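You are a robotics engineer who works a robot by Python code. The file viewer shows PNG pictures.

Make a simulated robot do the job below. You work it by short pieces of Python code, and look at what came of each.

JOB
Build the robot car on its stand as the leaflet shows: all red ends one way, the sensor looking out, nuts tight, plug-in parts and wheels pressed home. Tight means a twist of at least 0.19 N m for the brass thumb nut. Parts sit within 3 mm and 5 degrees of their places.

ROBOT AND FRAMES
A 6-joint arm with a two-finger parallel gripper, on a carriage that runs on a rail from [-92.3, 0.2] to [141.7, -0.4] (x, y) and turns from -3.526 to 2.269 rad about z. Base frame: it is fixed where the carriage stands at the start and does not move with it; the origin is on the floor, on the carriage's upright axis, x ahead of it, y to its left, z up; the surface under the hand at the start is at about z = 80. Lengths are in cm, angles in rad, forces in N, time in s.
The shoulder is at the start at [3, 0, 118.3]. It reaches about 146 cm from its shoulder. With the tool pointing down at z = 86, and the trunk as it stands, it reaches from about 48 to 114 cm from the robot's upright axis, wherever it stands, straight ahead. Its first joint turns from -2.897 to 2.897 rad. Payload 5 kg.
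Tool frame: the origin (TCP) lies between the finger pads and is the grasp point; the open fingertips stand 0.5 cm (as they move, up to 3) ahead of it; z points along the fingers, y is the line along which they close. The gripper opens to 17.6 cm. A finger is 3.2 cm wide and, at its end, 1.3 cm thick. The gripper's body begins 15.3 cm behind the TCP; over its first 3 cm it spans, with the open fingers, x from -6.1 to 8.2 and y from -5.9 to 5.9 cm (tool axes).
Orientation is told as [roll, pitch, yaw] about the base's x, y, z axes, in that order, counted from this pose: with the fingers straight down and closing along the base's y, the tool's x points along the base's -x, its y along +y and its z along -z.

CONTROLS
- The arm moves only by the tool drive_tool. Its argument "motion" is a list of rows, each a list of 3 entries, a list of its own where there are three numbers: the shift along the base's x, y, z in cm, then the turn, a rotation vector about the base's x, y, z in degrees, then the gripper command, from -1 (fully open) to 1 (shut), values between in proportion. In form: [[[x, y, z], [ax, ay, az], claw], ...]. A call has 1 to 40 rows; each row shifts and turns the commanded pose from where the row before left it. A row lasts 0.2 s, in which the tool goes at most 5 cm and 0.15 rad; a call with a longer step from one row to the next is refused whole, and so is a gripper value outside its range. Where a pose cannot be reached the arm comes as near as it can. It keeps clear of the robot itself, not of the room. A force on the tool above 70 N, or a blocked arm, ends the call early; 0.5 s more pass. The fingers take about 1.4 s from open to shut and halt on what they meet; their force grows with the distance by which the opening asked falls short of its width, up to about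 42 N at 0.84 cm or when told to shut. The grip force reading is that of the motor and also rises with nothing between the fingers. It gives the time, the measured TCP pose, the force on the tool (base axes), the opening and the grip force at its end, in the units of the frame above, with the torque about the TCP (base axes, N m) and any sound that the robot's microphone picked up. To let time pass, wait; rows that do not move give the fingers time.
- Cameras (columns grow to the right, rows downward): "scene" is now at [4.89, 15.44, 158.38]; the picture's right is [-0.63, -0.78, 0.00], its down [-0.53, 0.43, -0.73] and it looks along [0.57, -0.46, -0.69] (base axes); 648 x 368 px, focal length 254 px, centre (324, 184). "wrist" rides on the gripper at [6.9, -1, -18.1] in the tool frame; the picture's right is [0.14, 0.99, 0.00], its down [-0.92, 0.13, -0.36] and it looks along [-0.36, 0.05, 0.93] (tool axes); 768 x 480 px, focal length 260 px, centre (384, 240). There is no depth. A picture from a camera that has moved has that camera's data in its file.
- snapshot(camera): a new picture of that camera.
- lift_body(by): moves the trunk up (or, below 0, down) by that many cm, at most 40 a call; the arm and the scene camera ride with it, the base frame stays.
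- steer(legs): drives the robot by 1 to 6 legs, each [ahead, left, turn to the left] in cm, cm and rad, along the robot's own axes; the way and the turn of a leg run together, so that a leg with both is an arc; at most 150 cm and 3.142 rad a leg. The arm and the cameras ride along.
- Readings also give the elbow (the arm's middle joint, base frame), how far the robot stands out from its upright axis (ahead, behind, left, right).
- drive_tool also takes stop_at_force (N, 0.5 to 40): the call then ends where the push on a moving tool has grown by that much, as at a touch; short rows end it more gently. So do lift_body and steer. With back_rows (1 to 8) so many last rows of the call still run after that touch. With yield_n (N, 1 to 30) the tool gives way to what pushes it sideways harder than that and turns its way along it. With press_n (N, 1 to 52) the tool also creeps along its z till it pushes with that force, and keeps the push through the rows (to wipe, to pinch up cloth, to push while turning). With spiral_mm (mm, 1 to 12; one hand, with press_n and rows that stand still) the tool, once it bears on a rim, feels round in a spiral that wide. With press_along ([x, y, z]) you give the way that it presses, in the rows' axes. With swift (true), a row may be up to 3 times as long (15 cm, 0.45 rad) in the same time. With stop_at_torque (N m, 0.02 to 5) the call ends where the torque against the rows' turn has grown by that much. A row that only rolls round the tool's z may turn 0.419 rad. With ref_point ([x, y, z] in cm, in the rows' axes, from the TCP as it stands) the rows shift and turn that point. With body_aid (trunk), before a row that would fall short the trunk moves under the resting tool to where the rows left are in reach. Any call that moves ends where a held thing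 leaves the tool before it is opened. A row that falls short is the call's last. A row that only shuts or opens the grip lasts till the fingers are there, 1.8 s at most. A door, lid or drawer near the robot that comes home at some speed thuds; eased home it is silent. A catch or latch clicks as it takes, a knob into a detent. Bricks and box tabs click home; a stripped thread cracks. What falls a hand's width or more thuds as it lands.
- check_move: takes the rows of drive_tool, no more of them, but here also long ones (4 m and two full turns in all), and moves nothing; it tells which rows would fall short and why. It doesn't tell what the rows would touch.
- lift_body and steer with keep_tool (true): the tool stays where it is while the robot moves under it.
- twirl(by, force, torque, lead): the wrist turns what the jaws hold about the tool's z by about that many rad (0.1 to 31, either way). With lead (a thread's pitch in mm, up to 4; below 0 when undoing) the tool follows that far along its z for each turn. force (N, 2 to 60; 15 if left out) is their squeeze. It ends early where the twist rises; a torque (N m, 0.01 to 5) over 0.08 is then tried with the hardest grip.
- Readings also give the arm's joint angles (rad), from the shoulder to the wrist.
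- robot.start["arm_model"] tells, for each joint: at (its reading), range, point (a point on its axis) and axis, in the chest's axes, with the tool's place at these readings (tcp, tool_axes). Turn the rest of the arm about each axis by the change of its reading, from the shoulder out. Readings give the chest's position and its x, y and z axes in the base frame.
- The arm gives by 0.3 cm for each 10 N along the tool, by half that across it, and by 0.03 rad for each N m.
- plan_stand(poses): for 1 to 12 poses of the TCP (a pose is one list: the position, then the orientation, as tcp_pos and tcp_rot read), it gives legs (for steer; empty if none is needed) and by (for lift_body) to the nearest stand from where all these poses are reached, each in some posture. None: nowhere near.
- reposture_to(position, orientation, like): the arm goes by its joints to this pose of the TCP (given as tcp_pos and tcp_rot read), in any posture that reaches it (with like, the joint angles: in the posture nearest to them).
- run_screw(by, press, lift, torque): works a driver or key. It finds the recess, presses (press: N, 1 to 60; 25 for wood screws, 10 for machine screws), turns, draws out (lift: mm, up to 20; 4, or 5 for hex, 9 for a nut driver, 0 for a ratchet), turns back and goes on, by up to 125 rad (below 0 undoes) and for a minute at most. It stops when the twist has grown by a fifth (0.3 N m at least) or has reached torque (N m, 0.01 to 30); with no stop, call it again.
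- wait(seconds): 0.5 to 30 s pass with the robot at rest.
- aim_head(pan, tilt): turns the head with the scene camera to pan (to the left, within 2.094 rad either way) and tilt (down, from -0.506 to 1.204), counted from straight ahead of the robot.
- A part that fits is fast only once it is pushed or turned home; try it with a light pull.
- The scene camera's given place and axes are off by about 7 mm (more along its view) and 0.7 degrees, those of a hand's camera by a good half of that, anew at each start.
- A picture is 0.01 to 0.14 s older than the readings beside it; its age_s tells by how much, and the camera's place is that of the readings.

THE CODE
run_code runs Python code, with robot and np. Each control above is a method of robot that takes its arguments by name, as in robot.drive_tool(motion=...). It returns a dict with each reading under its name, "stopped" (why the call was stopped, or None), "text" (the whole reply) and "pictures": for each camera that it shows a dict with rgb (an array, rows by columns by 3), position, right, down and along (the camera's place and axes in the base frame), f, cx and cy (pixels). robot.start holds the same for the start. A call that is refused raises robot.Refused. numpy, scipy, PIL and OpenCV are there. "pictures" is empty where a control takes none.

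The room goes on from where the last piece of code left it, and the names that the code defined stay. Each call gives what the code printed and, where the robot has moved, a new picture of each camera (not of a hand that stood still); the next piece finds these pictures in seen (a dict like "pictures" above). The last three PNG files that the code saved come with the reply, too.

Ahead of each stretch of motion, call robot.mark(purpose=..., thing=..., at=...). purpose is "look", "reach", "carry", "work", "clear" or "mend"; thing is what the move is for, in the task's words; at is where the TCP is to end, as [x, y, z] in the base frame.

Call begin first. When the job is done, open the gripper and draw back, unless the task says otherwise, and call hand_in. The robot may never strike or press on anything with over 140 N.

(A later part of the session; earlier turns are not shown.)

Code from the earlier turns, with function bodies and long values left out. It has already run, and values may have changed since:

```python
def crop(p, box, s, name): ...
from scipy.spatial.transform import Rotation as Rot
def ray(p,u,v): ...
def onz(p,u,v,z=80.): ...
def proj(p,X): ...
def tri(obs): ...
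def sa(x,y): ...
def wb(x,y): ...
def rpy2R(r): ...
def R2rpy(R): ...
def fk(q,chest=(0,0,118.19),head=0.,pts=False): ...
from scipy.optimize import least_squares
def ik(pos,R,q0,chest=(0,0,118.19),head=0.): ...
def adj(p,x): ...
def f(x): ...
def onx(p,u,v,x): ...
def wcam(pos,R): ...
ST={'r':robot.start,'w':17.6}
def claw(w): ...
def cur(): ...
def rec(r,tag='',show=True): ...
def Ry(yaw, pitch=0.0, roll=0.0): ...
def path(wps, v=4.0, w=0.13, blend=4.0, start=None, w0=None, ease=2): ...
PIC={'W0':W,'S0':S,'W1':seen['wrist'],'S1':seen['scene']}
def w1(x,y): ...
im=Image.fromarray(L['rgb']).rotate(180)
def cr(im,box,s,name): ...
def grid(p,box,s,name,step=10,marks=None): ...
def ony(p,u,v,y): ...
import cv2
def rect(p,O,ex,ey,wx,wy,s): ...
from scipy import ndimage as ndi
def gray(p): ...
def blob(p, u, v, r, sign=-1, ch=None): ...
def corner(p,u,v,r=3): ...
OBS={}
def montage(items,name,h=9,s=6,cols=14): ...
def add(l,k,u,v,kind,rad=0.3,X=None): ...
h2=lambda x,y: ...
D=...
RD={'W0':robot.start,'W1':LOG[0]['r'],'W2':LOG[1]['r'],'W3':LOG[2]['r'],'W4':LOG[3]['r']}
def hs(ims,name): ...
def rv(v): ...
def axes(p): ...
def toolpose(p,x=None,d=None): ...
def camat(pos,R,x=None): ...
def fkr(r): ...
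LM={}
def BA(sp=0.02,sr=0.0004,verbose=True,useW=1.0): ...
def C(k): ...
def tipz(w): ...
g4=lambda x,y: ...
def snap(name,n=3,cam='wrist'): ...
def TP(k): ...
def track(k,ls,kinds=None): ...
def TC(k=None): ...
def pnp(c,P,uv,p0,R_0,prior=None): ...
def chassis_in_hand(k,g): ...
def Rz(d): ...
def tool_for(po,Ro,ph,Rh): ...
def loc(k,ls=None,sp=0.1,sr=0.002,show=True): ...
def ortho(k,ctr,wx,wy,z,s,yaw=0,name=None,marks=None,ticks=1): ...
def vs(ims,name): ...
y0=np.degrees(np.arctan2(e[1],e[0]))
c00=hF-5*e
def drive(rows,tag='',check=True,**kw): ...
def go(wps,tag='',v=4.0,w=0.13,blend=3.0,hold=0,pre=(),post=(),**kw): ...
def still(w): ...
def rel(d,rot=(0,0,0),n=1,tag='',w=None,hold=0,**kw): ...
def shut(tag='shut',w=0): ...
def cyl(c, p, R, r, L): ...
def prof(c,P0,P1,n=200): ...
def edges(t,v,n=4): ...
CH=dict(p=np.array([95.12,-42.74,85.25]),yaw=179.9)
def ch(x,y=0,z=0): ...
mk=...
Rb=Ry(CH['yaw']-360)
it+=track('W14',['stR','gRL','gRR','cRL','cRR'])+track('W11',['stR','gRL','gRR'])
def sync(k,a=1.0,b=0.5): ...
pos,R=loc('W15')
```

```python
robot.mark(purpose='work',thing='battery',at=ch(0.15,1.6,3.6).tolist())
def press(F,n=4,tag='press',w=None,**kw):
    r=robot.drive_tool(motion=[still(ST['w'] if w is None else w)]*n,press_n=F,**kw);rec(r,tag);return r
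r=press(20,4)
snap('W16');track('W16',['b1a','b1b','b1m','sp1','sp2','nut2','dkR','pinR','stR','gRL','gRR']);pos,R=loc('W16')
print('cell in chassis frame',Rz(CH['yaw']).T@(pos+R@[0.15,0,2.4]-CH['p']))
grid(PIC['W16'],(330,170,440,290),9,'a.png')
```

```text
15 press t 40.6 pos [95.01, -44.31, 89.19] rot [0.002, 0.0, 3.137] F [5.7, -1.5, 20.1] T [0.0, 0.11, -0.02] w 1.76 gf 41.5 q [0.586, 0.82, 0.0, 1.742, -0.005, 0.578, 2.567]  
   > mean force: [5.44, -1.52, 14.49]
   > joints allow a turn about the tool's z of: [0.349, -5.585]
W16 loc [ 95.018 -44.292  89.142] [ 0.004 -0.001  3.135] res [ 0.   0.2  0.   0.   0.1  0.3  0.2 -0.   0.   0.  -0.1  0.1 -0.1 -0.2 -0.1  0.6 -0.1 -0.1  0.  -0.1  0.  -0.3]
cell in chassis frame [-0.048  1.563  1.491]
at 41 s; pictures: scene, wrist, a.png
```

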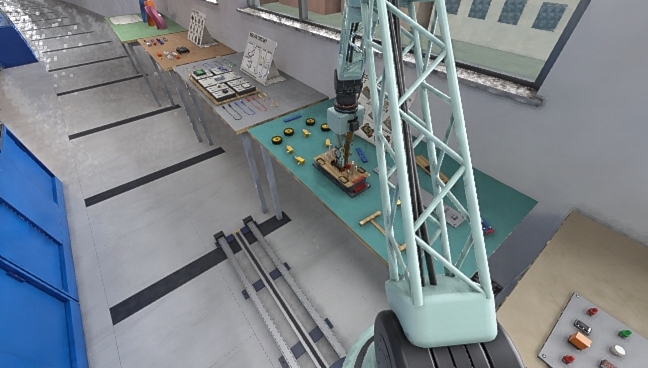

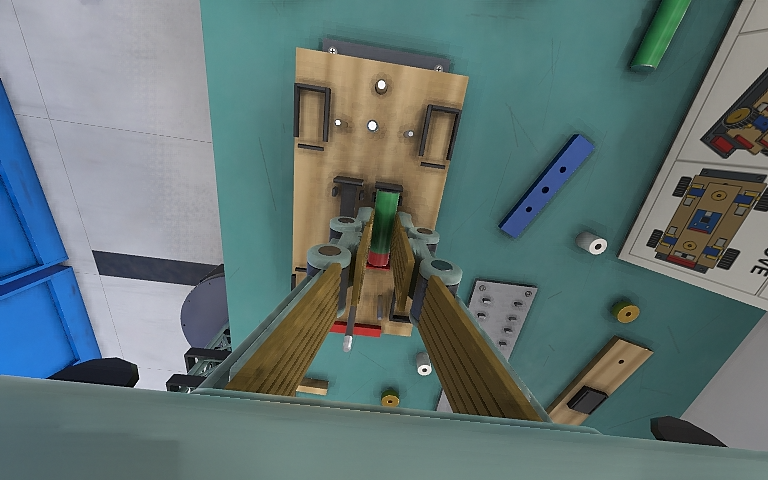

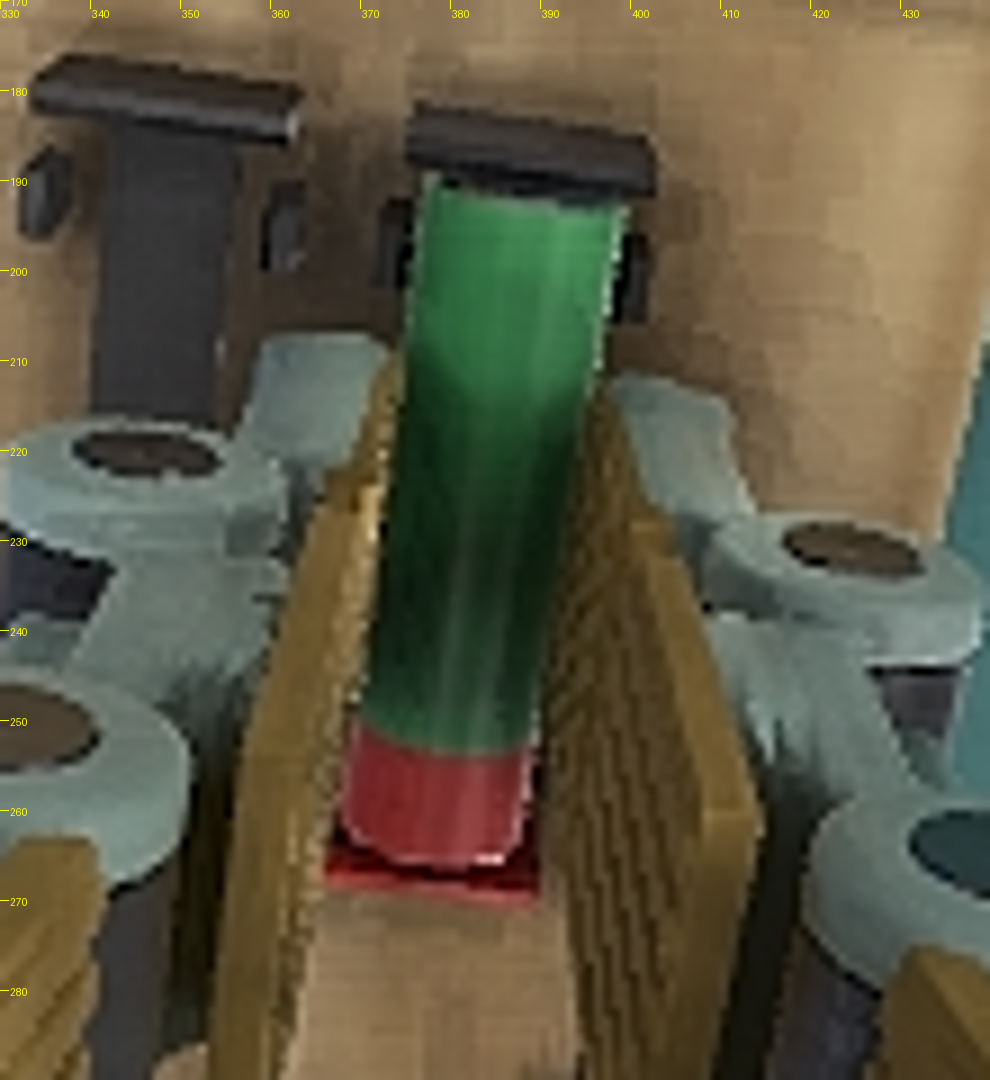

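```python
def avgprof(c,O,R,axis,t,others,z):
    out=0
    for o in others:
        P=np.zeros((len(t),3));P[:,axis]=t;P[:,1-axis]=o;P[:,2]=z
        uv=proj(c,P@R.T+O);out=out+np.array([ndi.map_coordinates(np.asarray(c['rgb'],float)[...,i],[uv[:,1]-.5,uv[:,0]-.5],order=1) for i in range(3)]).T
    return out/len(others)
t=np.linspace(-3.2,3.2,641)
for k,O,R_ in [('W0',c00,Rz(y0)),('W1',c00,Rz(y0)),('W4',c00,Rz(y0)),('W5',c00,Rz(y0)),('W11',CH['p'],Rz(CH['yaw']))]:
    v=avgprof(C(k),O,R_,1,t,np.linspace(-1.4,0.9,24),0)[:,0]
    mid=(np.percentile(v,10)+np.median(v[np.abs(t)<0.7]))/2;s=np.sign(v-mid);print(k,R_.T@(C(k)['position']-O),t[1:][s[1:]!=s[:-1]])
ortho('W5',c00+Rz(y0)@[3.5,0,0],5,7,c00[2],130,y0,'a.png')
cr(im,(420,205,490,266),16,'b.png')
```

```text
W0 [ -2.606 -17.902  46.521] [-2.25 -0.9   0.97  2.31]
W1 [ 22.269 -13.611  46.536] [-0.9   0.99  2.27]
W4 [-6.377 -1.271 27.194] [-2.23 -0.97  0.98  2.26]
W5 [-7.093 -0.952 19.053] [-2.24 -0.74  0.99  2.27]
W11 [-2.271  0.442 29.69 ] [-2.25 -1.    0.99  2.24]
at 41 s; pictures: a.png, b.png
```

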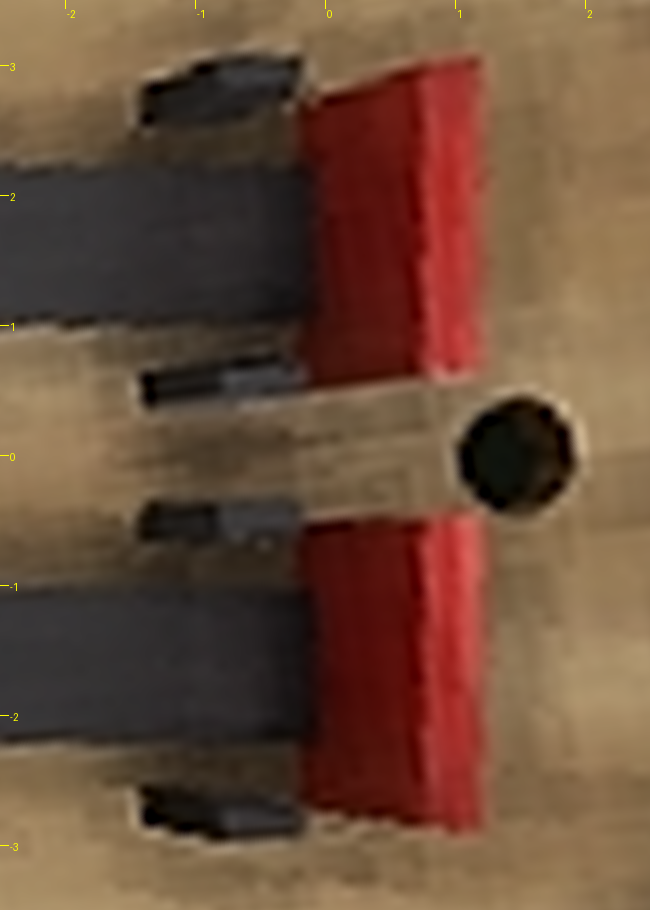

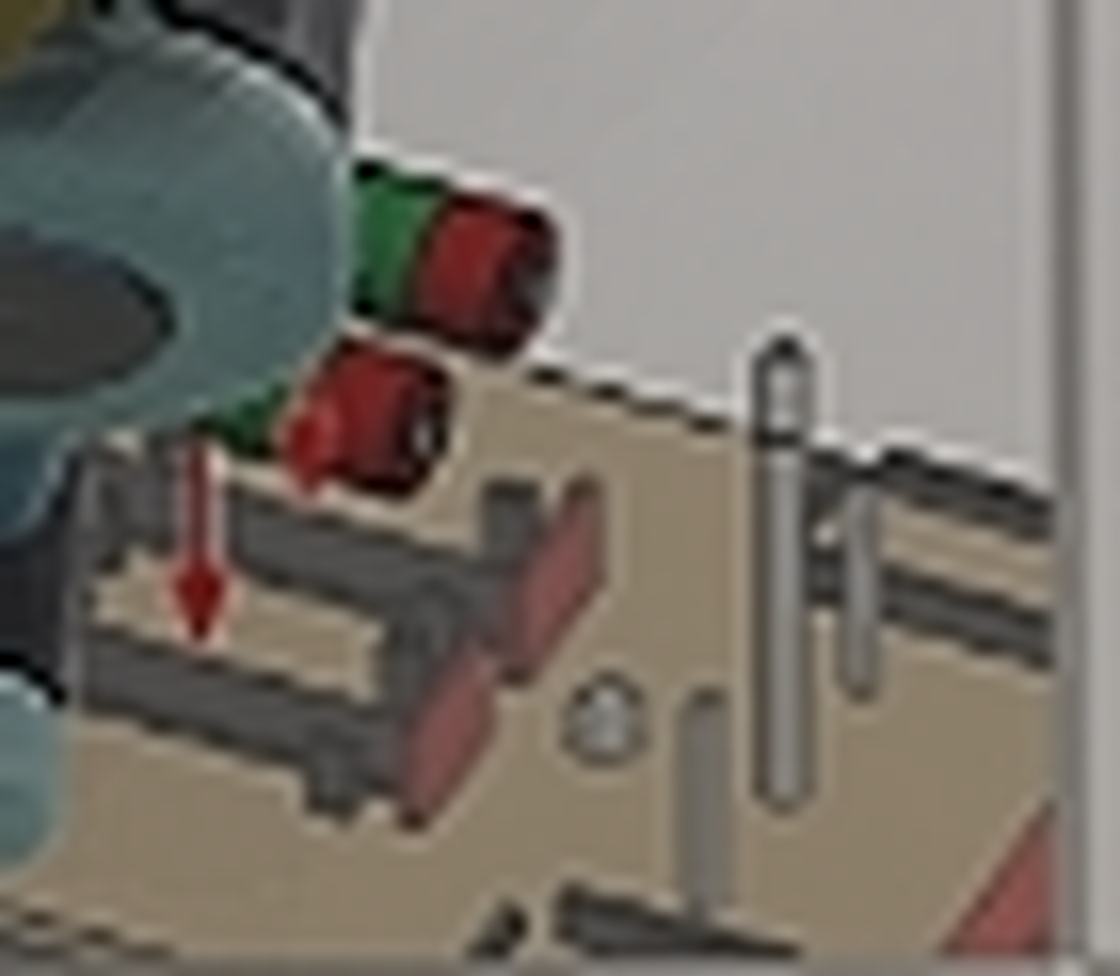

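```python
r=press(35,6)
snap('W17');track('W17',['b1a','b1b','b1m','sp1','sp2','nut2','dkR','pinR','stR','gRL','gRR']);pos,R=loc('W17')
print('cell in chassis frame',Rz(CH['yaw']).T@(pos+R@[0.15,0,2.4]-CH['p']))
hs([grid(PIC[k],(345,170,425,280),9,None) for k in ['W15','W17']],'a.png')
```

```text
16 press t 42.0 pos [95.01, -44.31, 89.17] rot [0.003, 0.003, 3.136] F [3.8, 1.1, 34.5] T [0.03, 0.03, 0.06] w 1.76 gf 41.6 q [0.586, 0.82, 0.0, 1.744, -0.002, 0.574, 2.564]  
   > mean force: [3.71, -0.09, 31.86]
   > joints allow a turn about the tool's z of: [0.349, -5.585]
W17 loc [ 95.016 -44.295  89.115] [0.004 0.002 3.135] res [ 0.1  0.1 -0.   0.1  0.1  0.2  0.2  0.1  0.   0.1  0.  -0.1 -0.1 -0.1 -0.1  0.5 -0.1 -0.  -0.  -0.2  0.1 -0.4]
cell in chassis frame [-0.054  1.566  1.465]
at 42 s; pictures: scene, wrist, a.png
```

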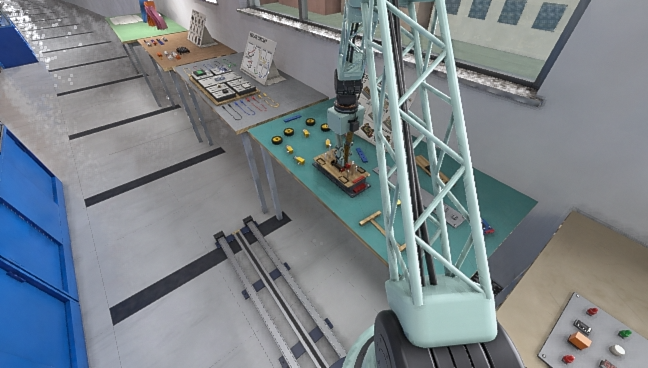

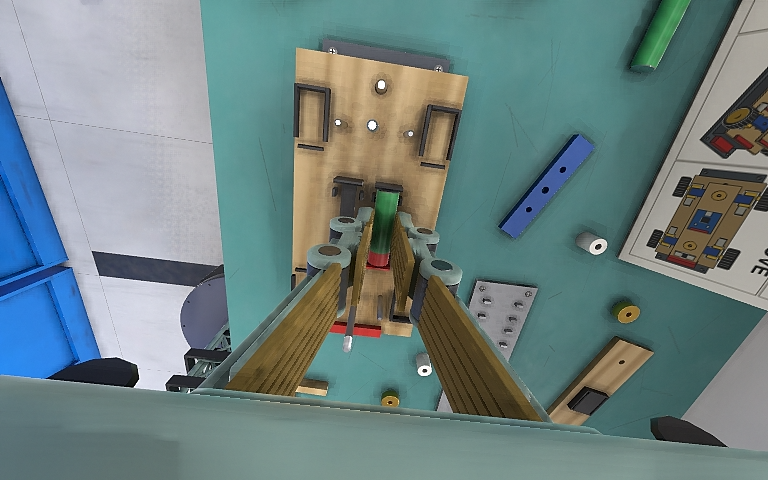

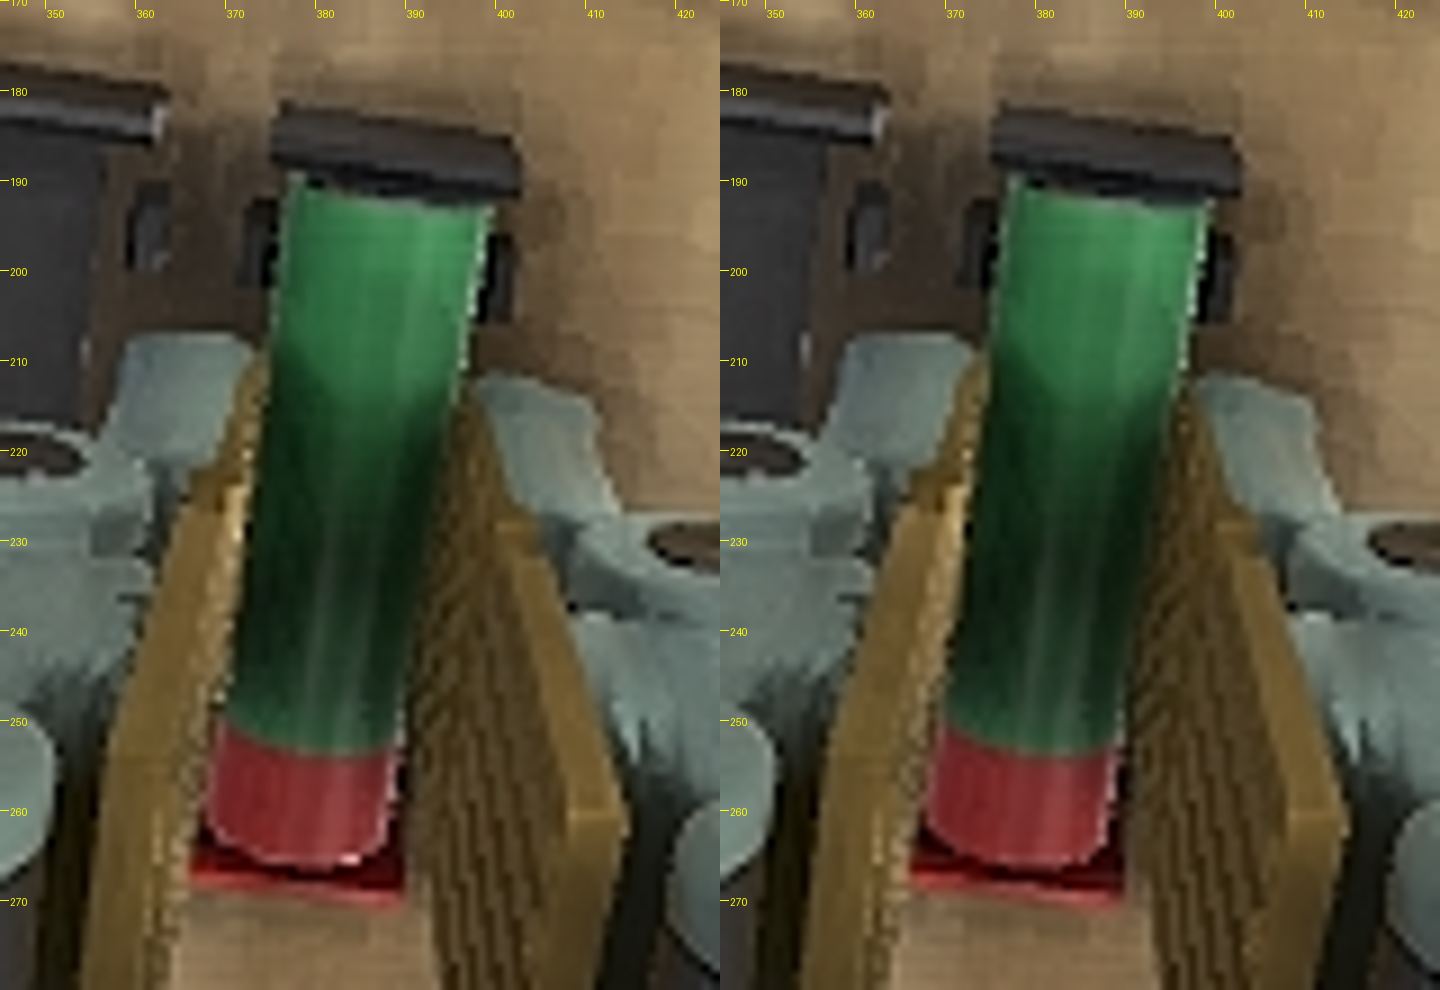

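```python
def patch(k,ctr,wx,wy,z,s=10):
    c=C(k);O=np.array([ctr[0]-wx/2,ctr[1]+wy/2,z]);g=rect(c,O,[1,0,0],[0,-1,0],wx,wy,s).astype(float)@[.3,.55,.15]
    g=ndi.gaussian_filter(g,0.8)-ndi.gaussian_filter(g,3);return g[5:-5,5:-5]
def sweep(k1,k2,ctr,wx,wy,zs):
    out=[]
    for z in zs:
        a=patch(k1,ctr,wx,wy,z);b=patch(k2,ctr,wx,wy,z);out.append((a*b).sum()/np.sqrt((a*a).sum()*(b*b).sum()))
    return round(zs[int(np.argmax(out))],2),round(max(out),2)
zs=np.arange(79,81,0.03)
for k1,k2,ctr,wx,wy in [('W3','W11',(105,-53),9,5),('W1','W7',(105,-54),9,4),('W3','W14',(105,-53.5),9,4),('W1','W14',(105,-53.5),9,4),('W3','W10',(105,-53.5),9,4),('W0','W4',(52,-47),8,7),('W3','W11',(99,-32.5),10,4),('W3','W14',(99,-31.5),10,3)]:
    print(k1,k2,sweep(k1,k2,ctr,wx,wy,zs))
for l in ['b1m','dkF','dkR','nut1','nut2','sp1','sp2','ss1','ss2','lfc','chF']: print(l,LM[l])
vs([ortho(k,(103,-57),20,12,80.0,50,0) for k in ['W3','W14']],'a.png')
```

```text
W3 W11 (np.float64(79.6), np.float64(0.22))
W1 W7 (np.float64(79.96), np.float64(0.61))
W3 W14 (np.float64(79.84), np.float64(0.32))
W1 W14 (np.float64(79.9), np.float64(0.57))
W3 W10 (np.float64(80.98), np.float64(0.23))
W0 W4 (np.float64(79.78), np.float64(0.71))
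W3 W11 (np.float64(79.75), np.float64(0.82))
W3 W14 (np.float64(79.48), np.float64(0.86))
b1m [ 99.445 -60.546  80.565]
dkF [ 64.068 -75.379  80.537]
dkR [ 78.592 -79.179  80.535]
nut1 [ 67.473 -49.213  81.044]
nut2 [ 86.376 -75.772  81.056]
sp1 [ 75.046 -52.575  81.99 ]
sp2 [ 94.627 -67.348  81.948]
ss1 [ 81.925 -47.452  80.697]
ss2 [ 81.946 -38.182  80.661]
lfc [ 93.031 -71.793  80.333]
chF [ 70.337 -35.837  81.691]
at 42 s; pictures: a.png
```

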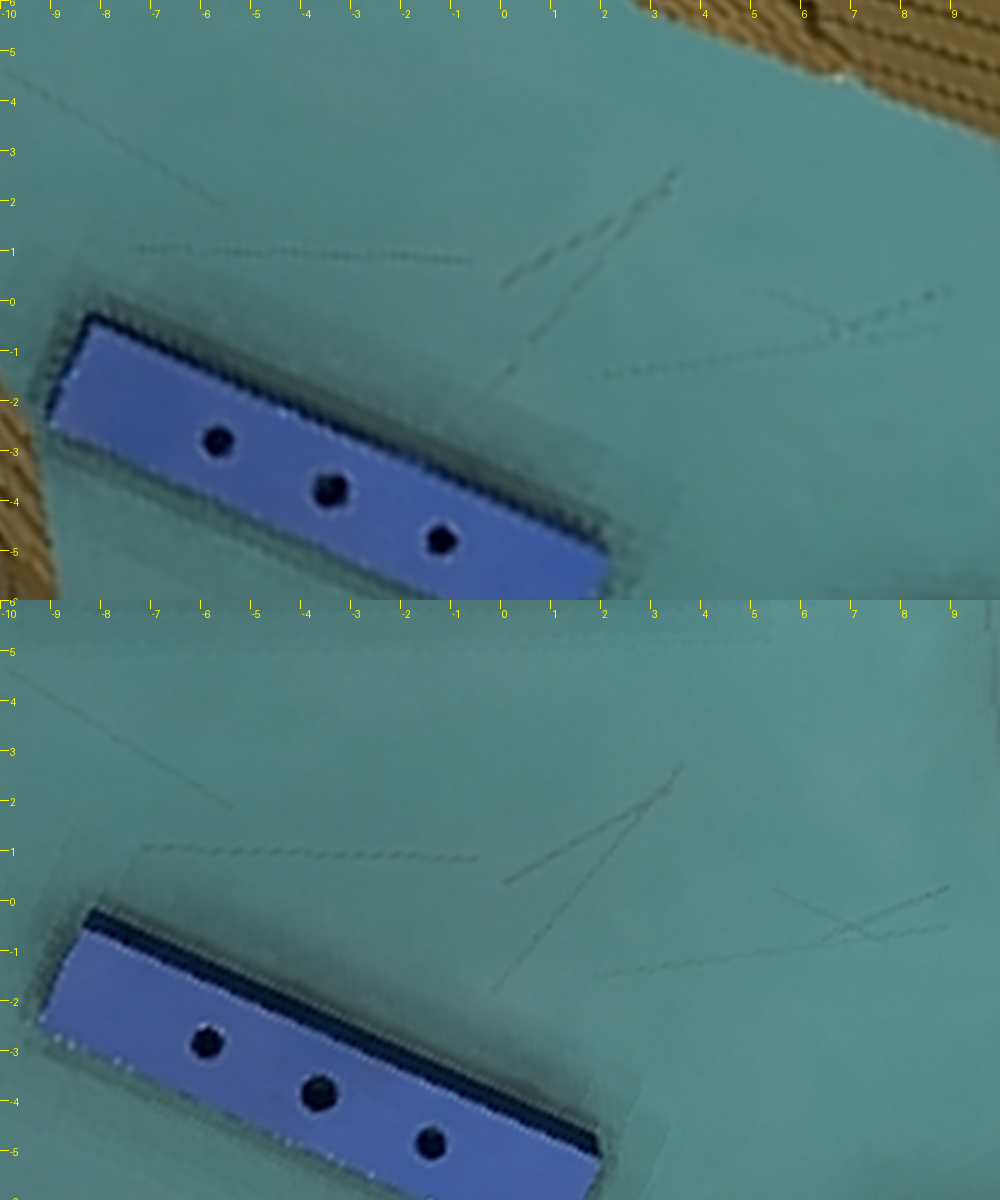

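```python
ZT=79.85
r=robot.snapshot(camera='wrist');print(r['text'])
hs([ortho(k,(114,-65.5),10,7,ZT+0.9,50,0) for k in ['W1','W3','W14']],'a.png')
```

```text
taken
at 42 s; pictures: a.png
```

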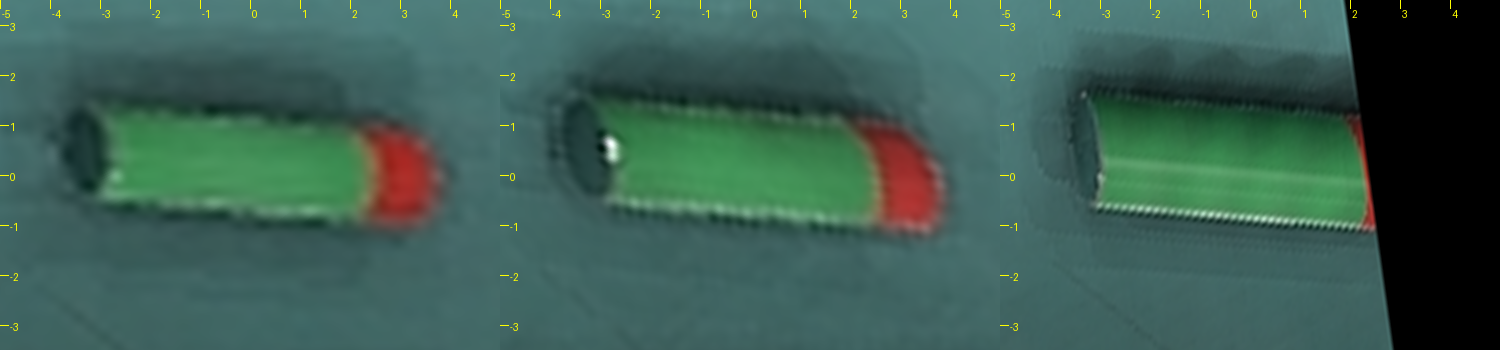

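```python
robot.mark(purpose='clear',thing='battery',at=ch(0,1.6,12).tolist())
r=rel([0,0,0.5],n=1,tag='ease off')
```

```text
17 ease off t 42.5 pos [95.01, -44.31, 89.18] rot [0.005, 0.003, 3.136] F [2.7, -1.4, 23.5] T [-0.09, -0.03, -0.01] w 1.76 gf 41.7 q [0.585, 0.819, 0.0, 1.745, -0.005, 0.572, 2.567]  
   > joints allow a turn about the tool's z of: [0.349, -5.585]
   meas-cmd [ 0.04  0.03 -0.53] [-0.005 -0.003 -0.004]
at 43 s; pictures: scene, wrist
```

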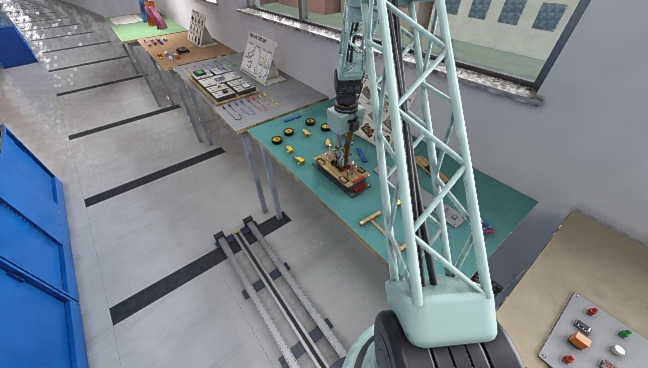

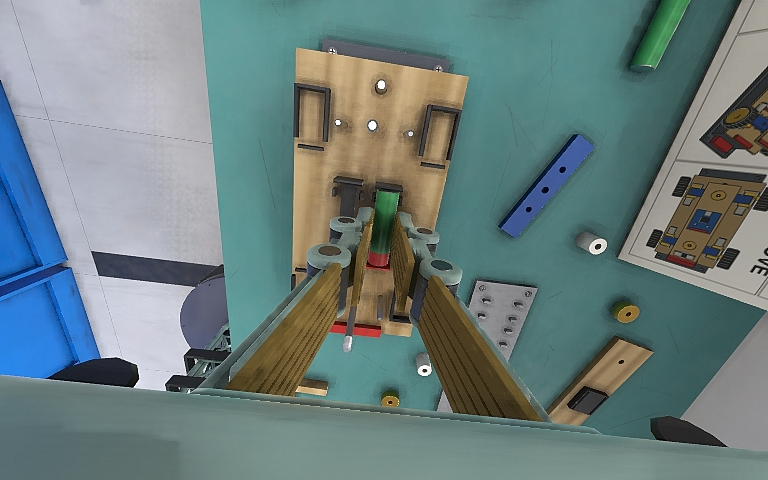

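```python
p,R=ST['cmd'];ST['cmd']=(np.array([p[0],p[1],88.47]),R)
def up(dz,w=None): return [[0,0,dz],[0,0,0],claw(ST['w'] if w is None else w)]
def go(wps,tag='',v=4.0,w=0.13,blend=3.0,hold=0,pre=(),post=(),**kw):
    p,R=ST['cmd']
    for a,b,_ in pre: p=p+np.array(a);R=rv(np.radians(b))@R
    rows,wd=path(wps,v,w,blend,start=(p,R),w0=(1-pre[-1][2])*8.8 if pre else None)
    rows=list(pre)+rows+[[[0,0,0],[0,0,0],rows[-1][2]]]*hold+list(post)
    return drive(rows,tag,**kw)
r=go([(ch(0.15,1.6,8),None,None),(ch(-2,4,13),None,3.3)],'release',pre=[up(0.65),up(0),still(3.0)])
snap('W18');track('W18',['b1a','b1b','b1m','sp1','sp2','nut2','dkR','pinR','stR','gRL','gRR']);loc('W18');sync('W18')
robot.mark(purpose='reach',thing='battery',at=[114.08,-65.28,83.25])
r=go([([110,-61,95],Ry(-184.5),None),([114.08,-65.28,89],None,None),([114.08,-65.28,83.25],None,None)],'to cell 2')
snap('W19')
grid(PIC['W19'],(330,170,440,290),8,'b.png',marks=cyl(TC(),np.array([0,0,2.5]),np.eye(3),0.9,6.5))
ortho('W18',CH['p'],26,14,CH['p'][2],60,CH['yaw'],'a.png',mk)
```

```text
18 release t 45.0 pos [97.0, -46.78, 98.04] rot [0.001, 0.001, 3.136] F [0.7, 0.2, -0.4] T [0.02, 0.01, 0.04] w 3.28 gf 0.0 q [0.597, 0.75, 0.0, 1.641, -0.002, 0.747, 2.553]  
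   > joints allow a turn about the tool's z of: [0.349, -5.411]
   meas-cmd [-0.11 -0.04 -0.21] [-0.001 -0.001 -0.004]
W18 loc [ 96.989 -46.664  98.071] [0.002 0.    3.135] res [-0.   0.2  0.   0.1 -0.1  0.1 -0.   0.1  0.1 -0.   0.  -0.1  0.  -0.1 -0.1  0.3  0.1 -0.2 -0.1 -0.1  0.  -0.2]
   sync [-0.124  0.079 -0.179] [-0.002 -0.    -0.005]
19 to cell 2 t 47.8 pos [114.01, -65.16, 83.24] rot [-0.002, -0.001, 3.066] F [-0.3, 0.5, -0.4] T [0.03, 0.05, 0.02] w 3.28 gf 0.0 q [0.651, 1.274, 0.0, 0.747, 0.0, 1.122, 2.567]  
   > joints allow a turn about the tool's z of: [0.349, -5.585]
   meas-cmd [-0.07  0.12 -0.01] [0.002 0.001 0.003]
at 48 s; pictures: scene, wrist, b.png, a.png
```

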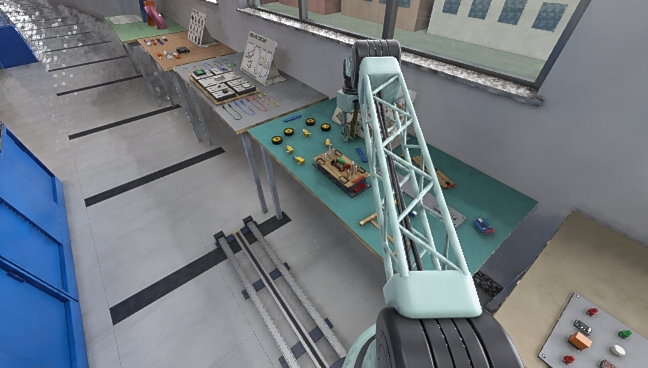

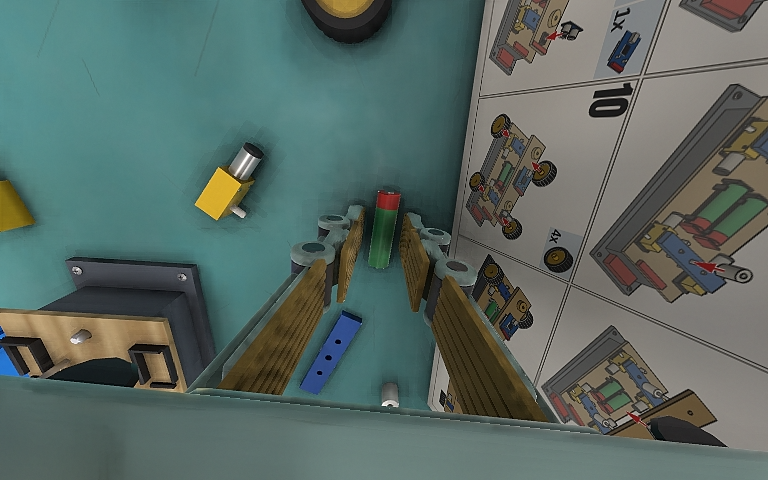

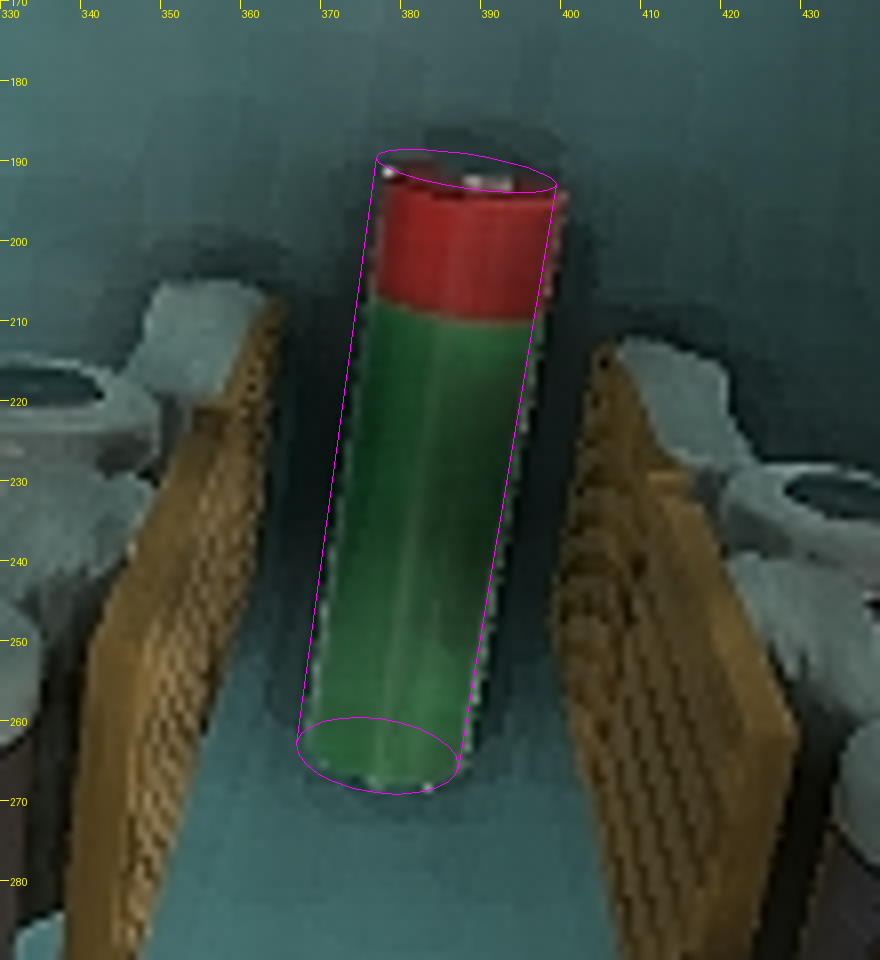

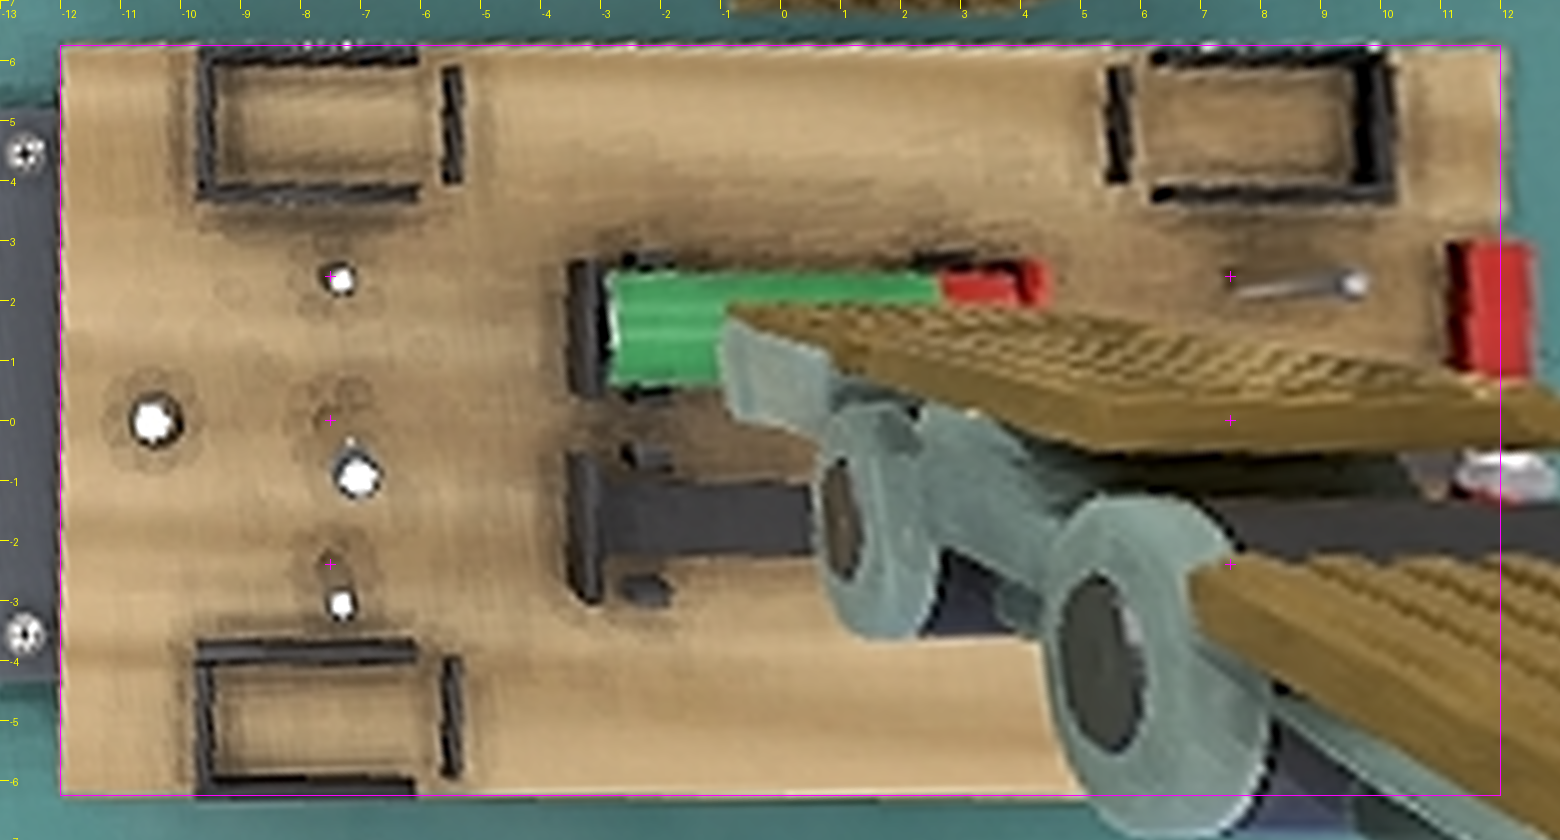

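```python
r=shut();snap('W20')
P,v=prof(TC('W20'),[-4,0,1.6],[4,0,1.6],400);print('hand',edges(P[:,0],v,5))
robot.mark(purpose='carry',thing='battery',at=ch(-0.05,-1.6,3.8).tolist())
Ra=Ry(CH['yaw']-180)
r=go([([113.8,-65,89],None,None),([106,-53,98],Ry(-95),None),(ch(-0.05,-1.6,12.5),Ra,None),(ch(-0.05,-1.6,5.9),None,None)],'cell 2 over holder')
snap('W21')
it=track('W21',['b1a','b1b','b1m','sp2','nut2','dkR','ss1','ss2']);montage(it,'a.png')
grid(PIC['W21'],(270,40,500,380),4,'b.png')
```

```text
20 shut t 48.5 pos [114.06, -65.28, 83.29] rot [-0.002, -0.001, 3.066] F [0.8, 0.2, 0.3] T [-0.01, -0.03, 0.0] w 1.77 gf 42.0 q [0.651, 1.276, 0.0, 0.745, 0.002, 1.122, 2.567]  
   > mean force: [0.28, 0.02, 0.39]
   > joints allow a turn about the tool's z of: [0.349, -5.585]
   meas-cmd [-0.02  0.    0.04] [0.002 0.001 0.003]
hand [(1.87, 5.0), (1.95, 6.0), (3.14, 8.4), (3.24, 10.1), (3.38, 14.0)]
21 cell 2 over holder t 55.0 pos [95.27, -41.08, 90.95] rot [0.0, 0.002, -0.001] F [-0.3, 0.1, -0.4] T [-0.03, -0.01, -0.01] w 1.77 gf 41.8 q [0.552, 0.784, 0.0, 1.777, -0.002, 0.583, -0.546]  
   > joints allow a turn about the tool's z of: [3.491, -2.443]
   meas-cmd [ 0.1   0.06 -0.2 ] [0.    0.002 0.001]
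at 55 s; pictures: scene, wrist, a.png, b.png
```

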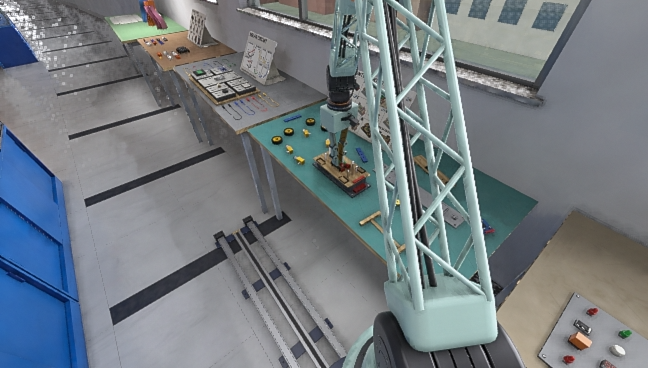

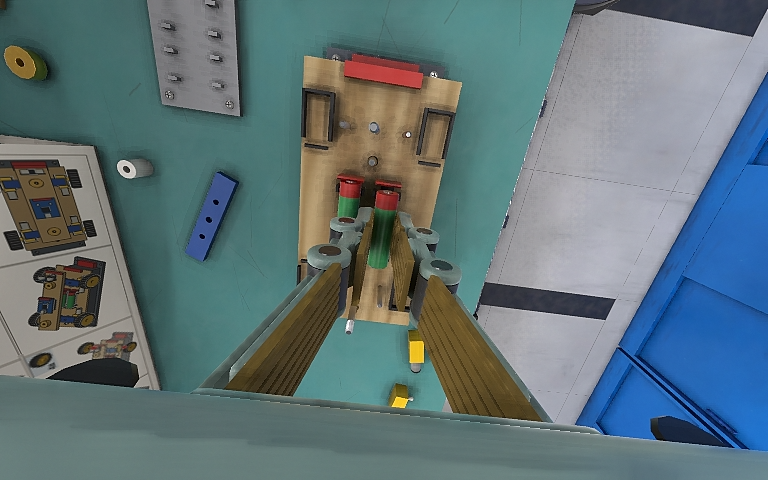

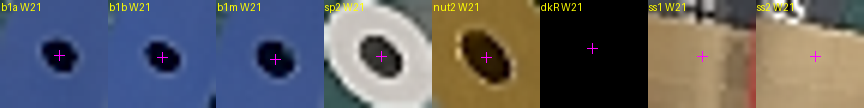

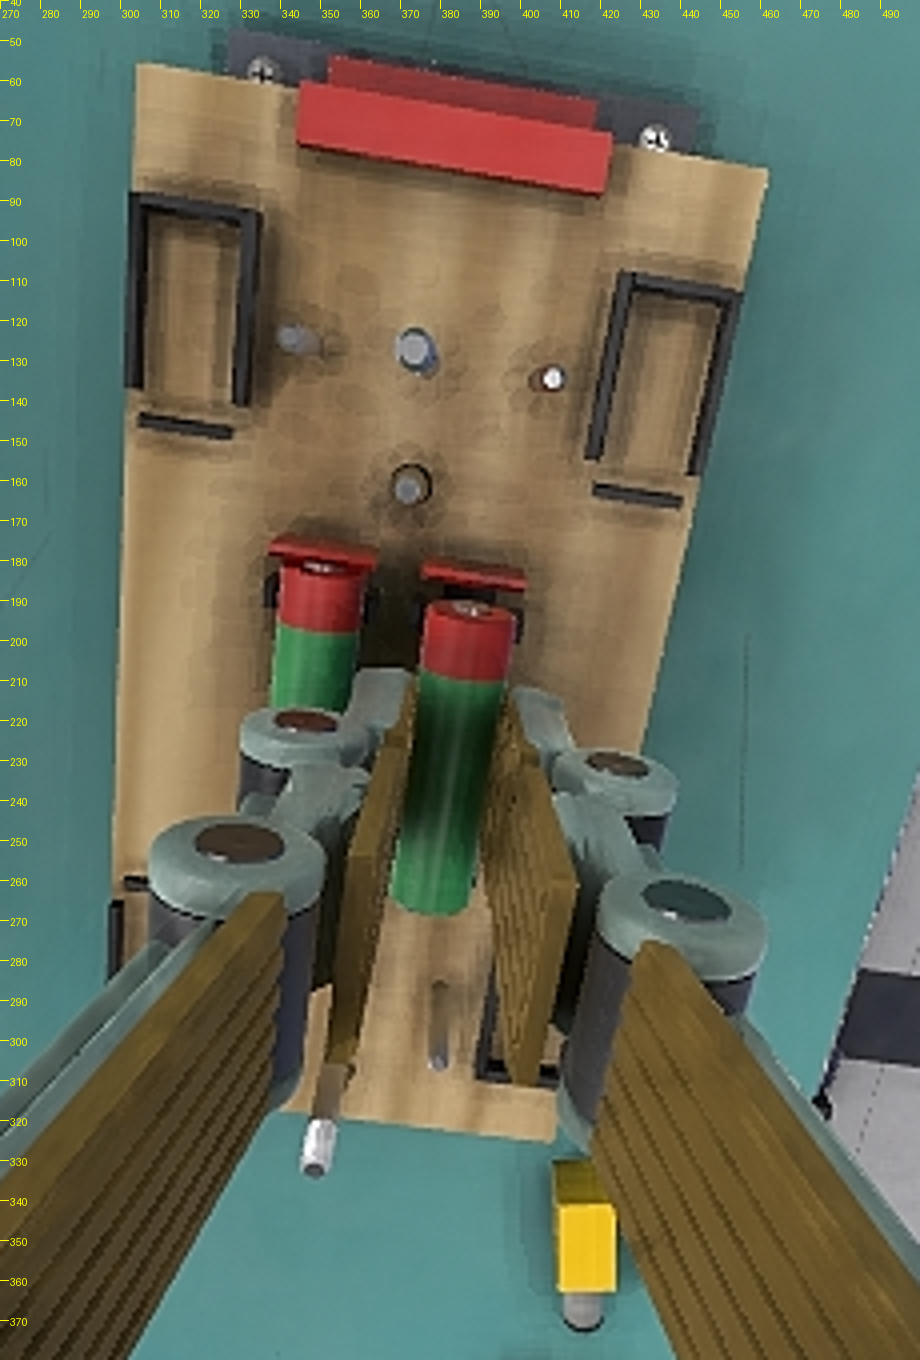

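```python
for l in ['dkR','ss1','ss2']: OBS.pop((l,'W21'))
def gmask(w):
    c=TC();m=np.zeros((480,768),np.uint8);zt=tipz(w)
    for s in (-1,1):
        h=w/2
        parts=[[(x,s*(h+y),z) for x in (-1.7,1.7) for y,z in [(-0.05,zt+.05),(1.4,zt+.05),(2.2,zt-4.5),(-0.05,zt-4.5)]],
               [(x,s*(h+y),z) for x in (-2.3,2.3) for y in (0.3,3.2) for z in (zt-3.4,zt-6.3)],
               [(x,s*(h+y),z) for x in (-1.9,1.9) for y in (-0.05,3.0) for z in (zt-4.3,zt-9.5)],
               [(x,s*(h+y),z) for x in (-2.4,2.4) for y in (0.3,3.3) for z in (zt-7.3,zt-10.5)]+[(x,s*y,-14.5) for x in (-2.2,2.2) for y in (2.2,6)]]
        for P in parts:
            uv=proj(c,np.array(P,float));cv2.fillConvexPoly(m,cv2.convexHull(np.round(uv).astype(np.int32)),1)
    cv2.fillPoly(m,[np.array([[0,372],[45,372],[90,353],[140,356],[140,382],[190,384],[600,424],[648,430],[650,412],[690,417],[735,443],[767,447],[767,479],[0,479]])],1)
    return cv2.dilate(m,np.ones((3,3),np.uint8))
def edgefit(c,segs,p0,R_0,free=(0,1,5),mask=None,rng=2.5,step=0.25,prior=None,minG=6,iters=4,frame=None):
    I=np.asarray(c['rgb'],float);A=[];B=[]
    for a,b in segs:
        a=np.array(a,float);b=np.array(b,float);n=max(1,int(np.linalg.norm(b-a)/step))
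        for t in (np.arange(n)+.5)/n: A.append(a+t*(b-a));B.append((b-a)/np.linalg.norm(b-a))
    A=np.array(A);B=np.array(B);x=np.zeros(6);free=list(free)
    T=lambda x,P:P@(rv(x[3:])@R_0).T+p0+x[:3]
    for it in range(iters):
        uv=proj(c,T(x,A));d=proj(c,T(x,A+0.01*B))-uv;d/=np.linalg.norm(d,axis=1)[:,None];N=np.c_[-d[:,1],d[:,0]]
        rg=rng if it<2 else min(rng,1.3);s=np.arange(-rg-.5,rg+.51,0.1)
        Q=uv[:,None]+N[:,None]*s[None,:,None];V=0
        for o in (-1,0,1):
            Qq=Q+o*d[:,None];V=V+np.stack([ndi.map_coordinates(I[...,i],[Qq[...,1]-.5,Qq[...,0]-.5],order=1,mode='nearest') for i in range(3)],-1)/3
        G=np.linalg.norm(V[:,10:]-V[:,:-10],axis=-1);G=ndi.gaussian_filter1d(G,3,axis=1,mode='nearest');ss=s[5:-5];j=G.argmax(1)
        ok=(j>0)&(j<len(ss)-1)&(G.max(1)>minG)&(uv[:,0]>3)&(uv[:,0]<765)&(uv[:,1]>3)&(uv[:,1]<477)
        if mask is not None: ok&=mask[np.clip(uv[:,1].astype(int),0,479),np.clip(uv[:,0].astype(int),0,767)]==0
        M=uv+N*ss[j][:,None]
        def f(y):
            z=np.zeros(6);z[free]=y;r=((proj(c,T(z,A[ok]))-M[ok])*N[ok]).sum(1)/0.3
            return r if prior is None else np.r_[r,y/np.array(prior)]
        sol=least_squares(f,x[free],loss='cauchy',f_scale=1.0);x[free]=sol.x
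    res=sol.fun[:ok.sum()]*0.3
    return p0+x[:3],rv(x[3:])@R_0,dict(n=int(ok.sum()),of=len(A),med=round(float(np.median(np.abs(res))),2),pts=M[ok])
def loop(P): return [(P[i],P[(i+1)%len(P)]) for i in range(len(P))]
CHSEG=[((x,-6.2,0),(x,-3.4,0)) for x in (12,)]+[((12,3.4,0),(12,6.2,0)),((-12,-6.2,0),(-12,6.2,0))]+[((a,y,0),(b,y,0)) for y in (-6.25,6.25) for a,b in [(-11.9,-10.2),(-5.2,5.2),(10.6,11.9)]]
def fitch(k,segs=None,upd=True):
    w=RD[k]['width'];p,R,inf=edgefit(C(k),segs or CHSEG,CH['p'].copy(),Rz(CH['yaw']),mask=gmask(w))
    yaw=np.degrees(np.arctan2(R[1,0],R[0,0]))%360;print(k,'chassis',p,round(yaw,2),inf['n'],inf['of'],inf['med'])
    if upd: CH['p']=p;CH['yaw']=yaw
    return inf
loc('W21')
for k in ['W11','W14','W17','W18']: fitch(k,upd=False)
inf=fitch('W21')
pos,R=TP('W21');print('tcp in chassis',Rz(CH['yaw']).T@(pos-CH['p']))
im_=np.array(PIC['W21']['rgb']);m=gmask(1.77);im_[m>0]=im_[m>0]//2+np.array([0,0,100],np.uint8)
grid(dict(rgb=im_),(200,40,560,420),3,'a.png',marks=list(inf['pts']))
```

```text
W21 loc [ 95.143 -41.152  90.959] [ 0.001  0.003 -0.003] res [ 0.   0.1  0.  -0.   0.   0.  -0.  -0.1 -0.   0. ]
W11 chassis [ 95.138 -42.738  85.25 ] 179.88 175 175 0.1
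W14 chassis [ 95.131 -42.743  85.25 ] 179.9 108 175 0.1
W17 chassis [ 95.107 -42.729  85.25 ] 179.78 108 175 0.11
W18 chassis [ 95.107 -42.725  85.25 ] 179.84 144 175 0.1
W21 chassis [ 95.065 -42.742  85.25 ] 179.73 89 175 0.1
tcp in chassis [-0.07  -1.59   5.709]
at 55 s; pictures: a.png
```

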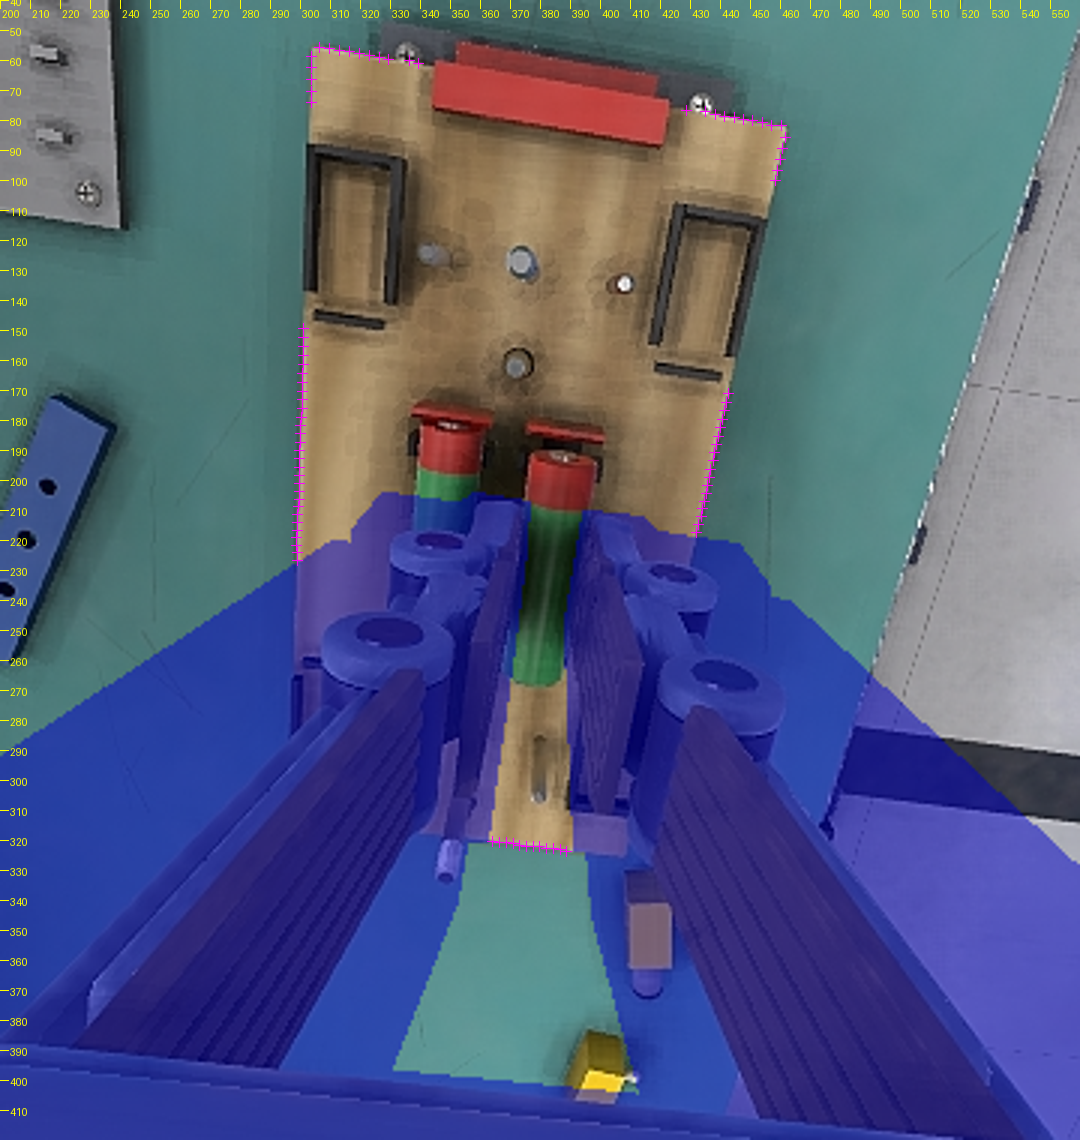

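```python
sync('W21')
robot.mark(purpose='work',thing='battery',at=ch(-0.06,-1.6,3.8).tolist())
r=go([(ch(-0.06,-1.6,3.1),Ry(CH['yaw']-180),None)],'insert cell 2',v=0.35,blend=0.1,stop_at_force=18)
snap('W22');track('W22',['b1a','b1b','b1m','sp2','nut2']);pos,R=loc('W22');fitch('W22',upd=False)
print('tcp in chassis frame',Rz(CH['yaw']).T@(pos-CH['p']))
grid(PIC['W22'],(320,165,440,290),9,'a.png')
```

```text
sync [-0.03  -0.012 -0.191] [ 0.001  0.003 -0.001]
22 insert cell 2 t 57.1 pos [95.15, -41.17, 89.06] rot [-0.003, 0.0, -0.001] F [0.9, -0.5, 12.0] T [-0.07, 0.08, 0.03] w 1.77 gf 42.1 q [0.552, 0.806, 0.0, 1.785, -0.003, 0.548, -0.545]  
   > joints allow a turn about the tool's z of: [3.491, -2.443]
   > heard: snap
   meas-cmd [ 0.02 -0.03  0.71] [-0.003  0.     0.004]
W22 loc [ 95.11  -41.206  88.882] [-0.002 -0.001 -0.004] res [ 0.   0.   0.1  0.   0.   0.1 -0.3 -0.2  0.1  0.1]
W22 chassis [ 95.118 -42.776  85.25 ] 179.84 92 175 0.29
tcp in chassis frame [-0.038 -1.536  3.632]
at 57 s; pictures: scene, wrist, a.png
```

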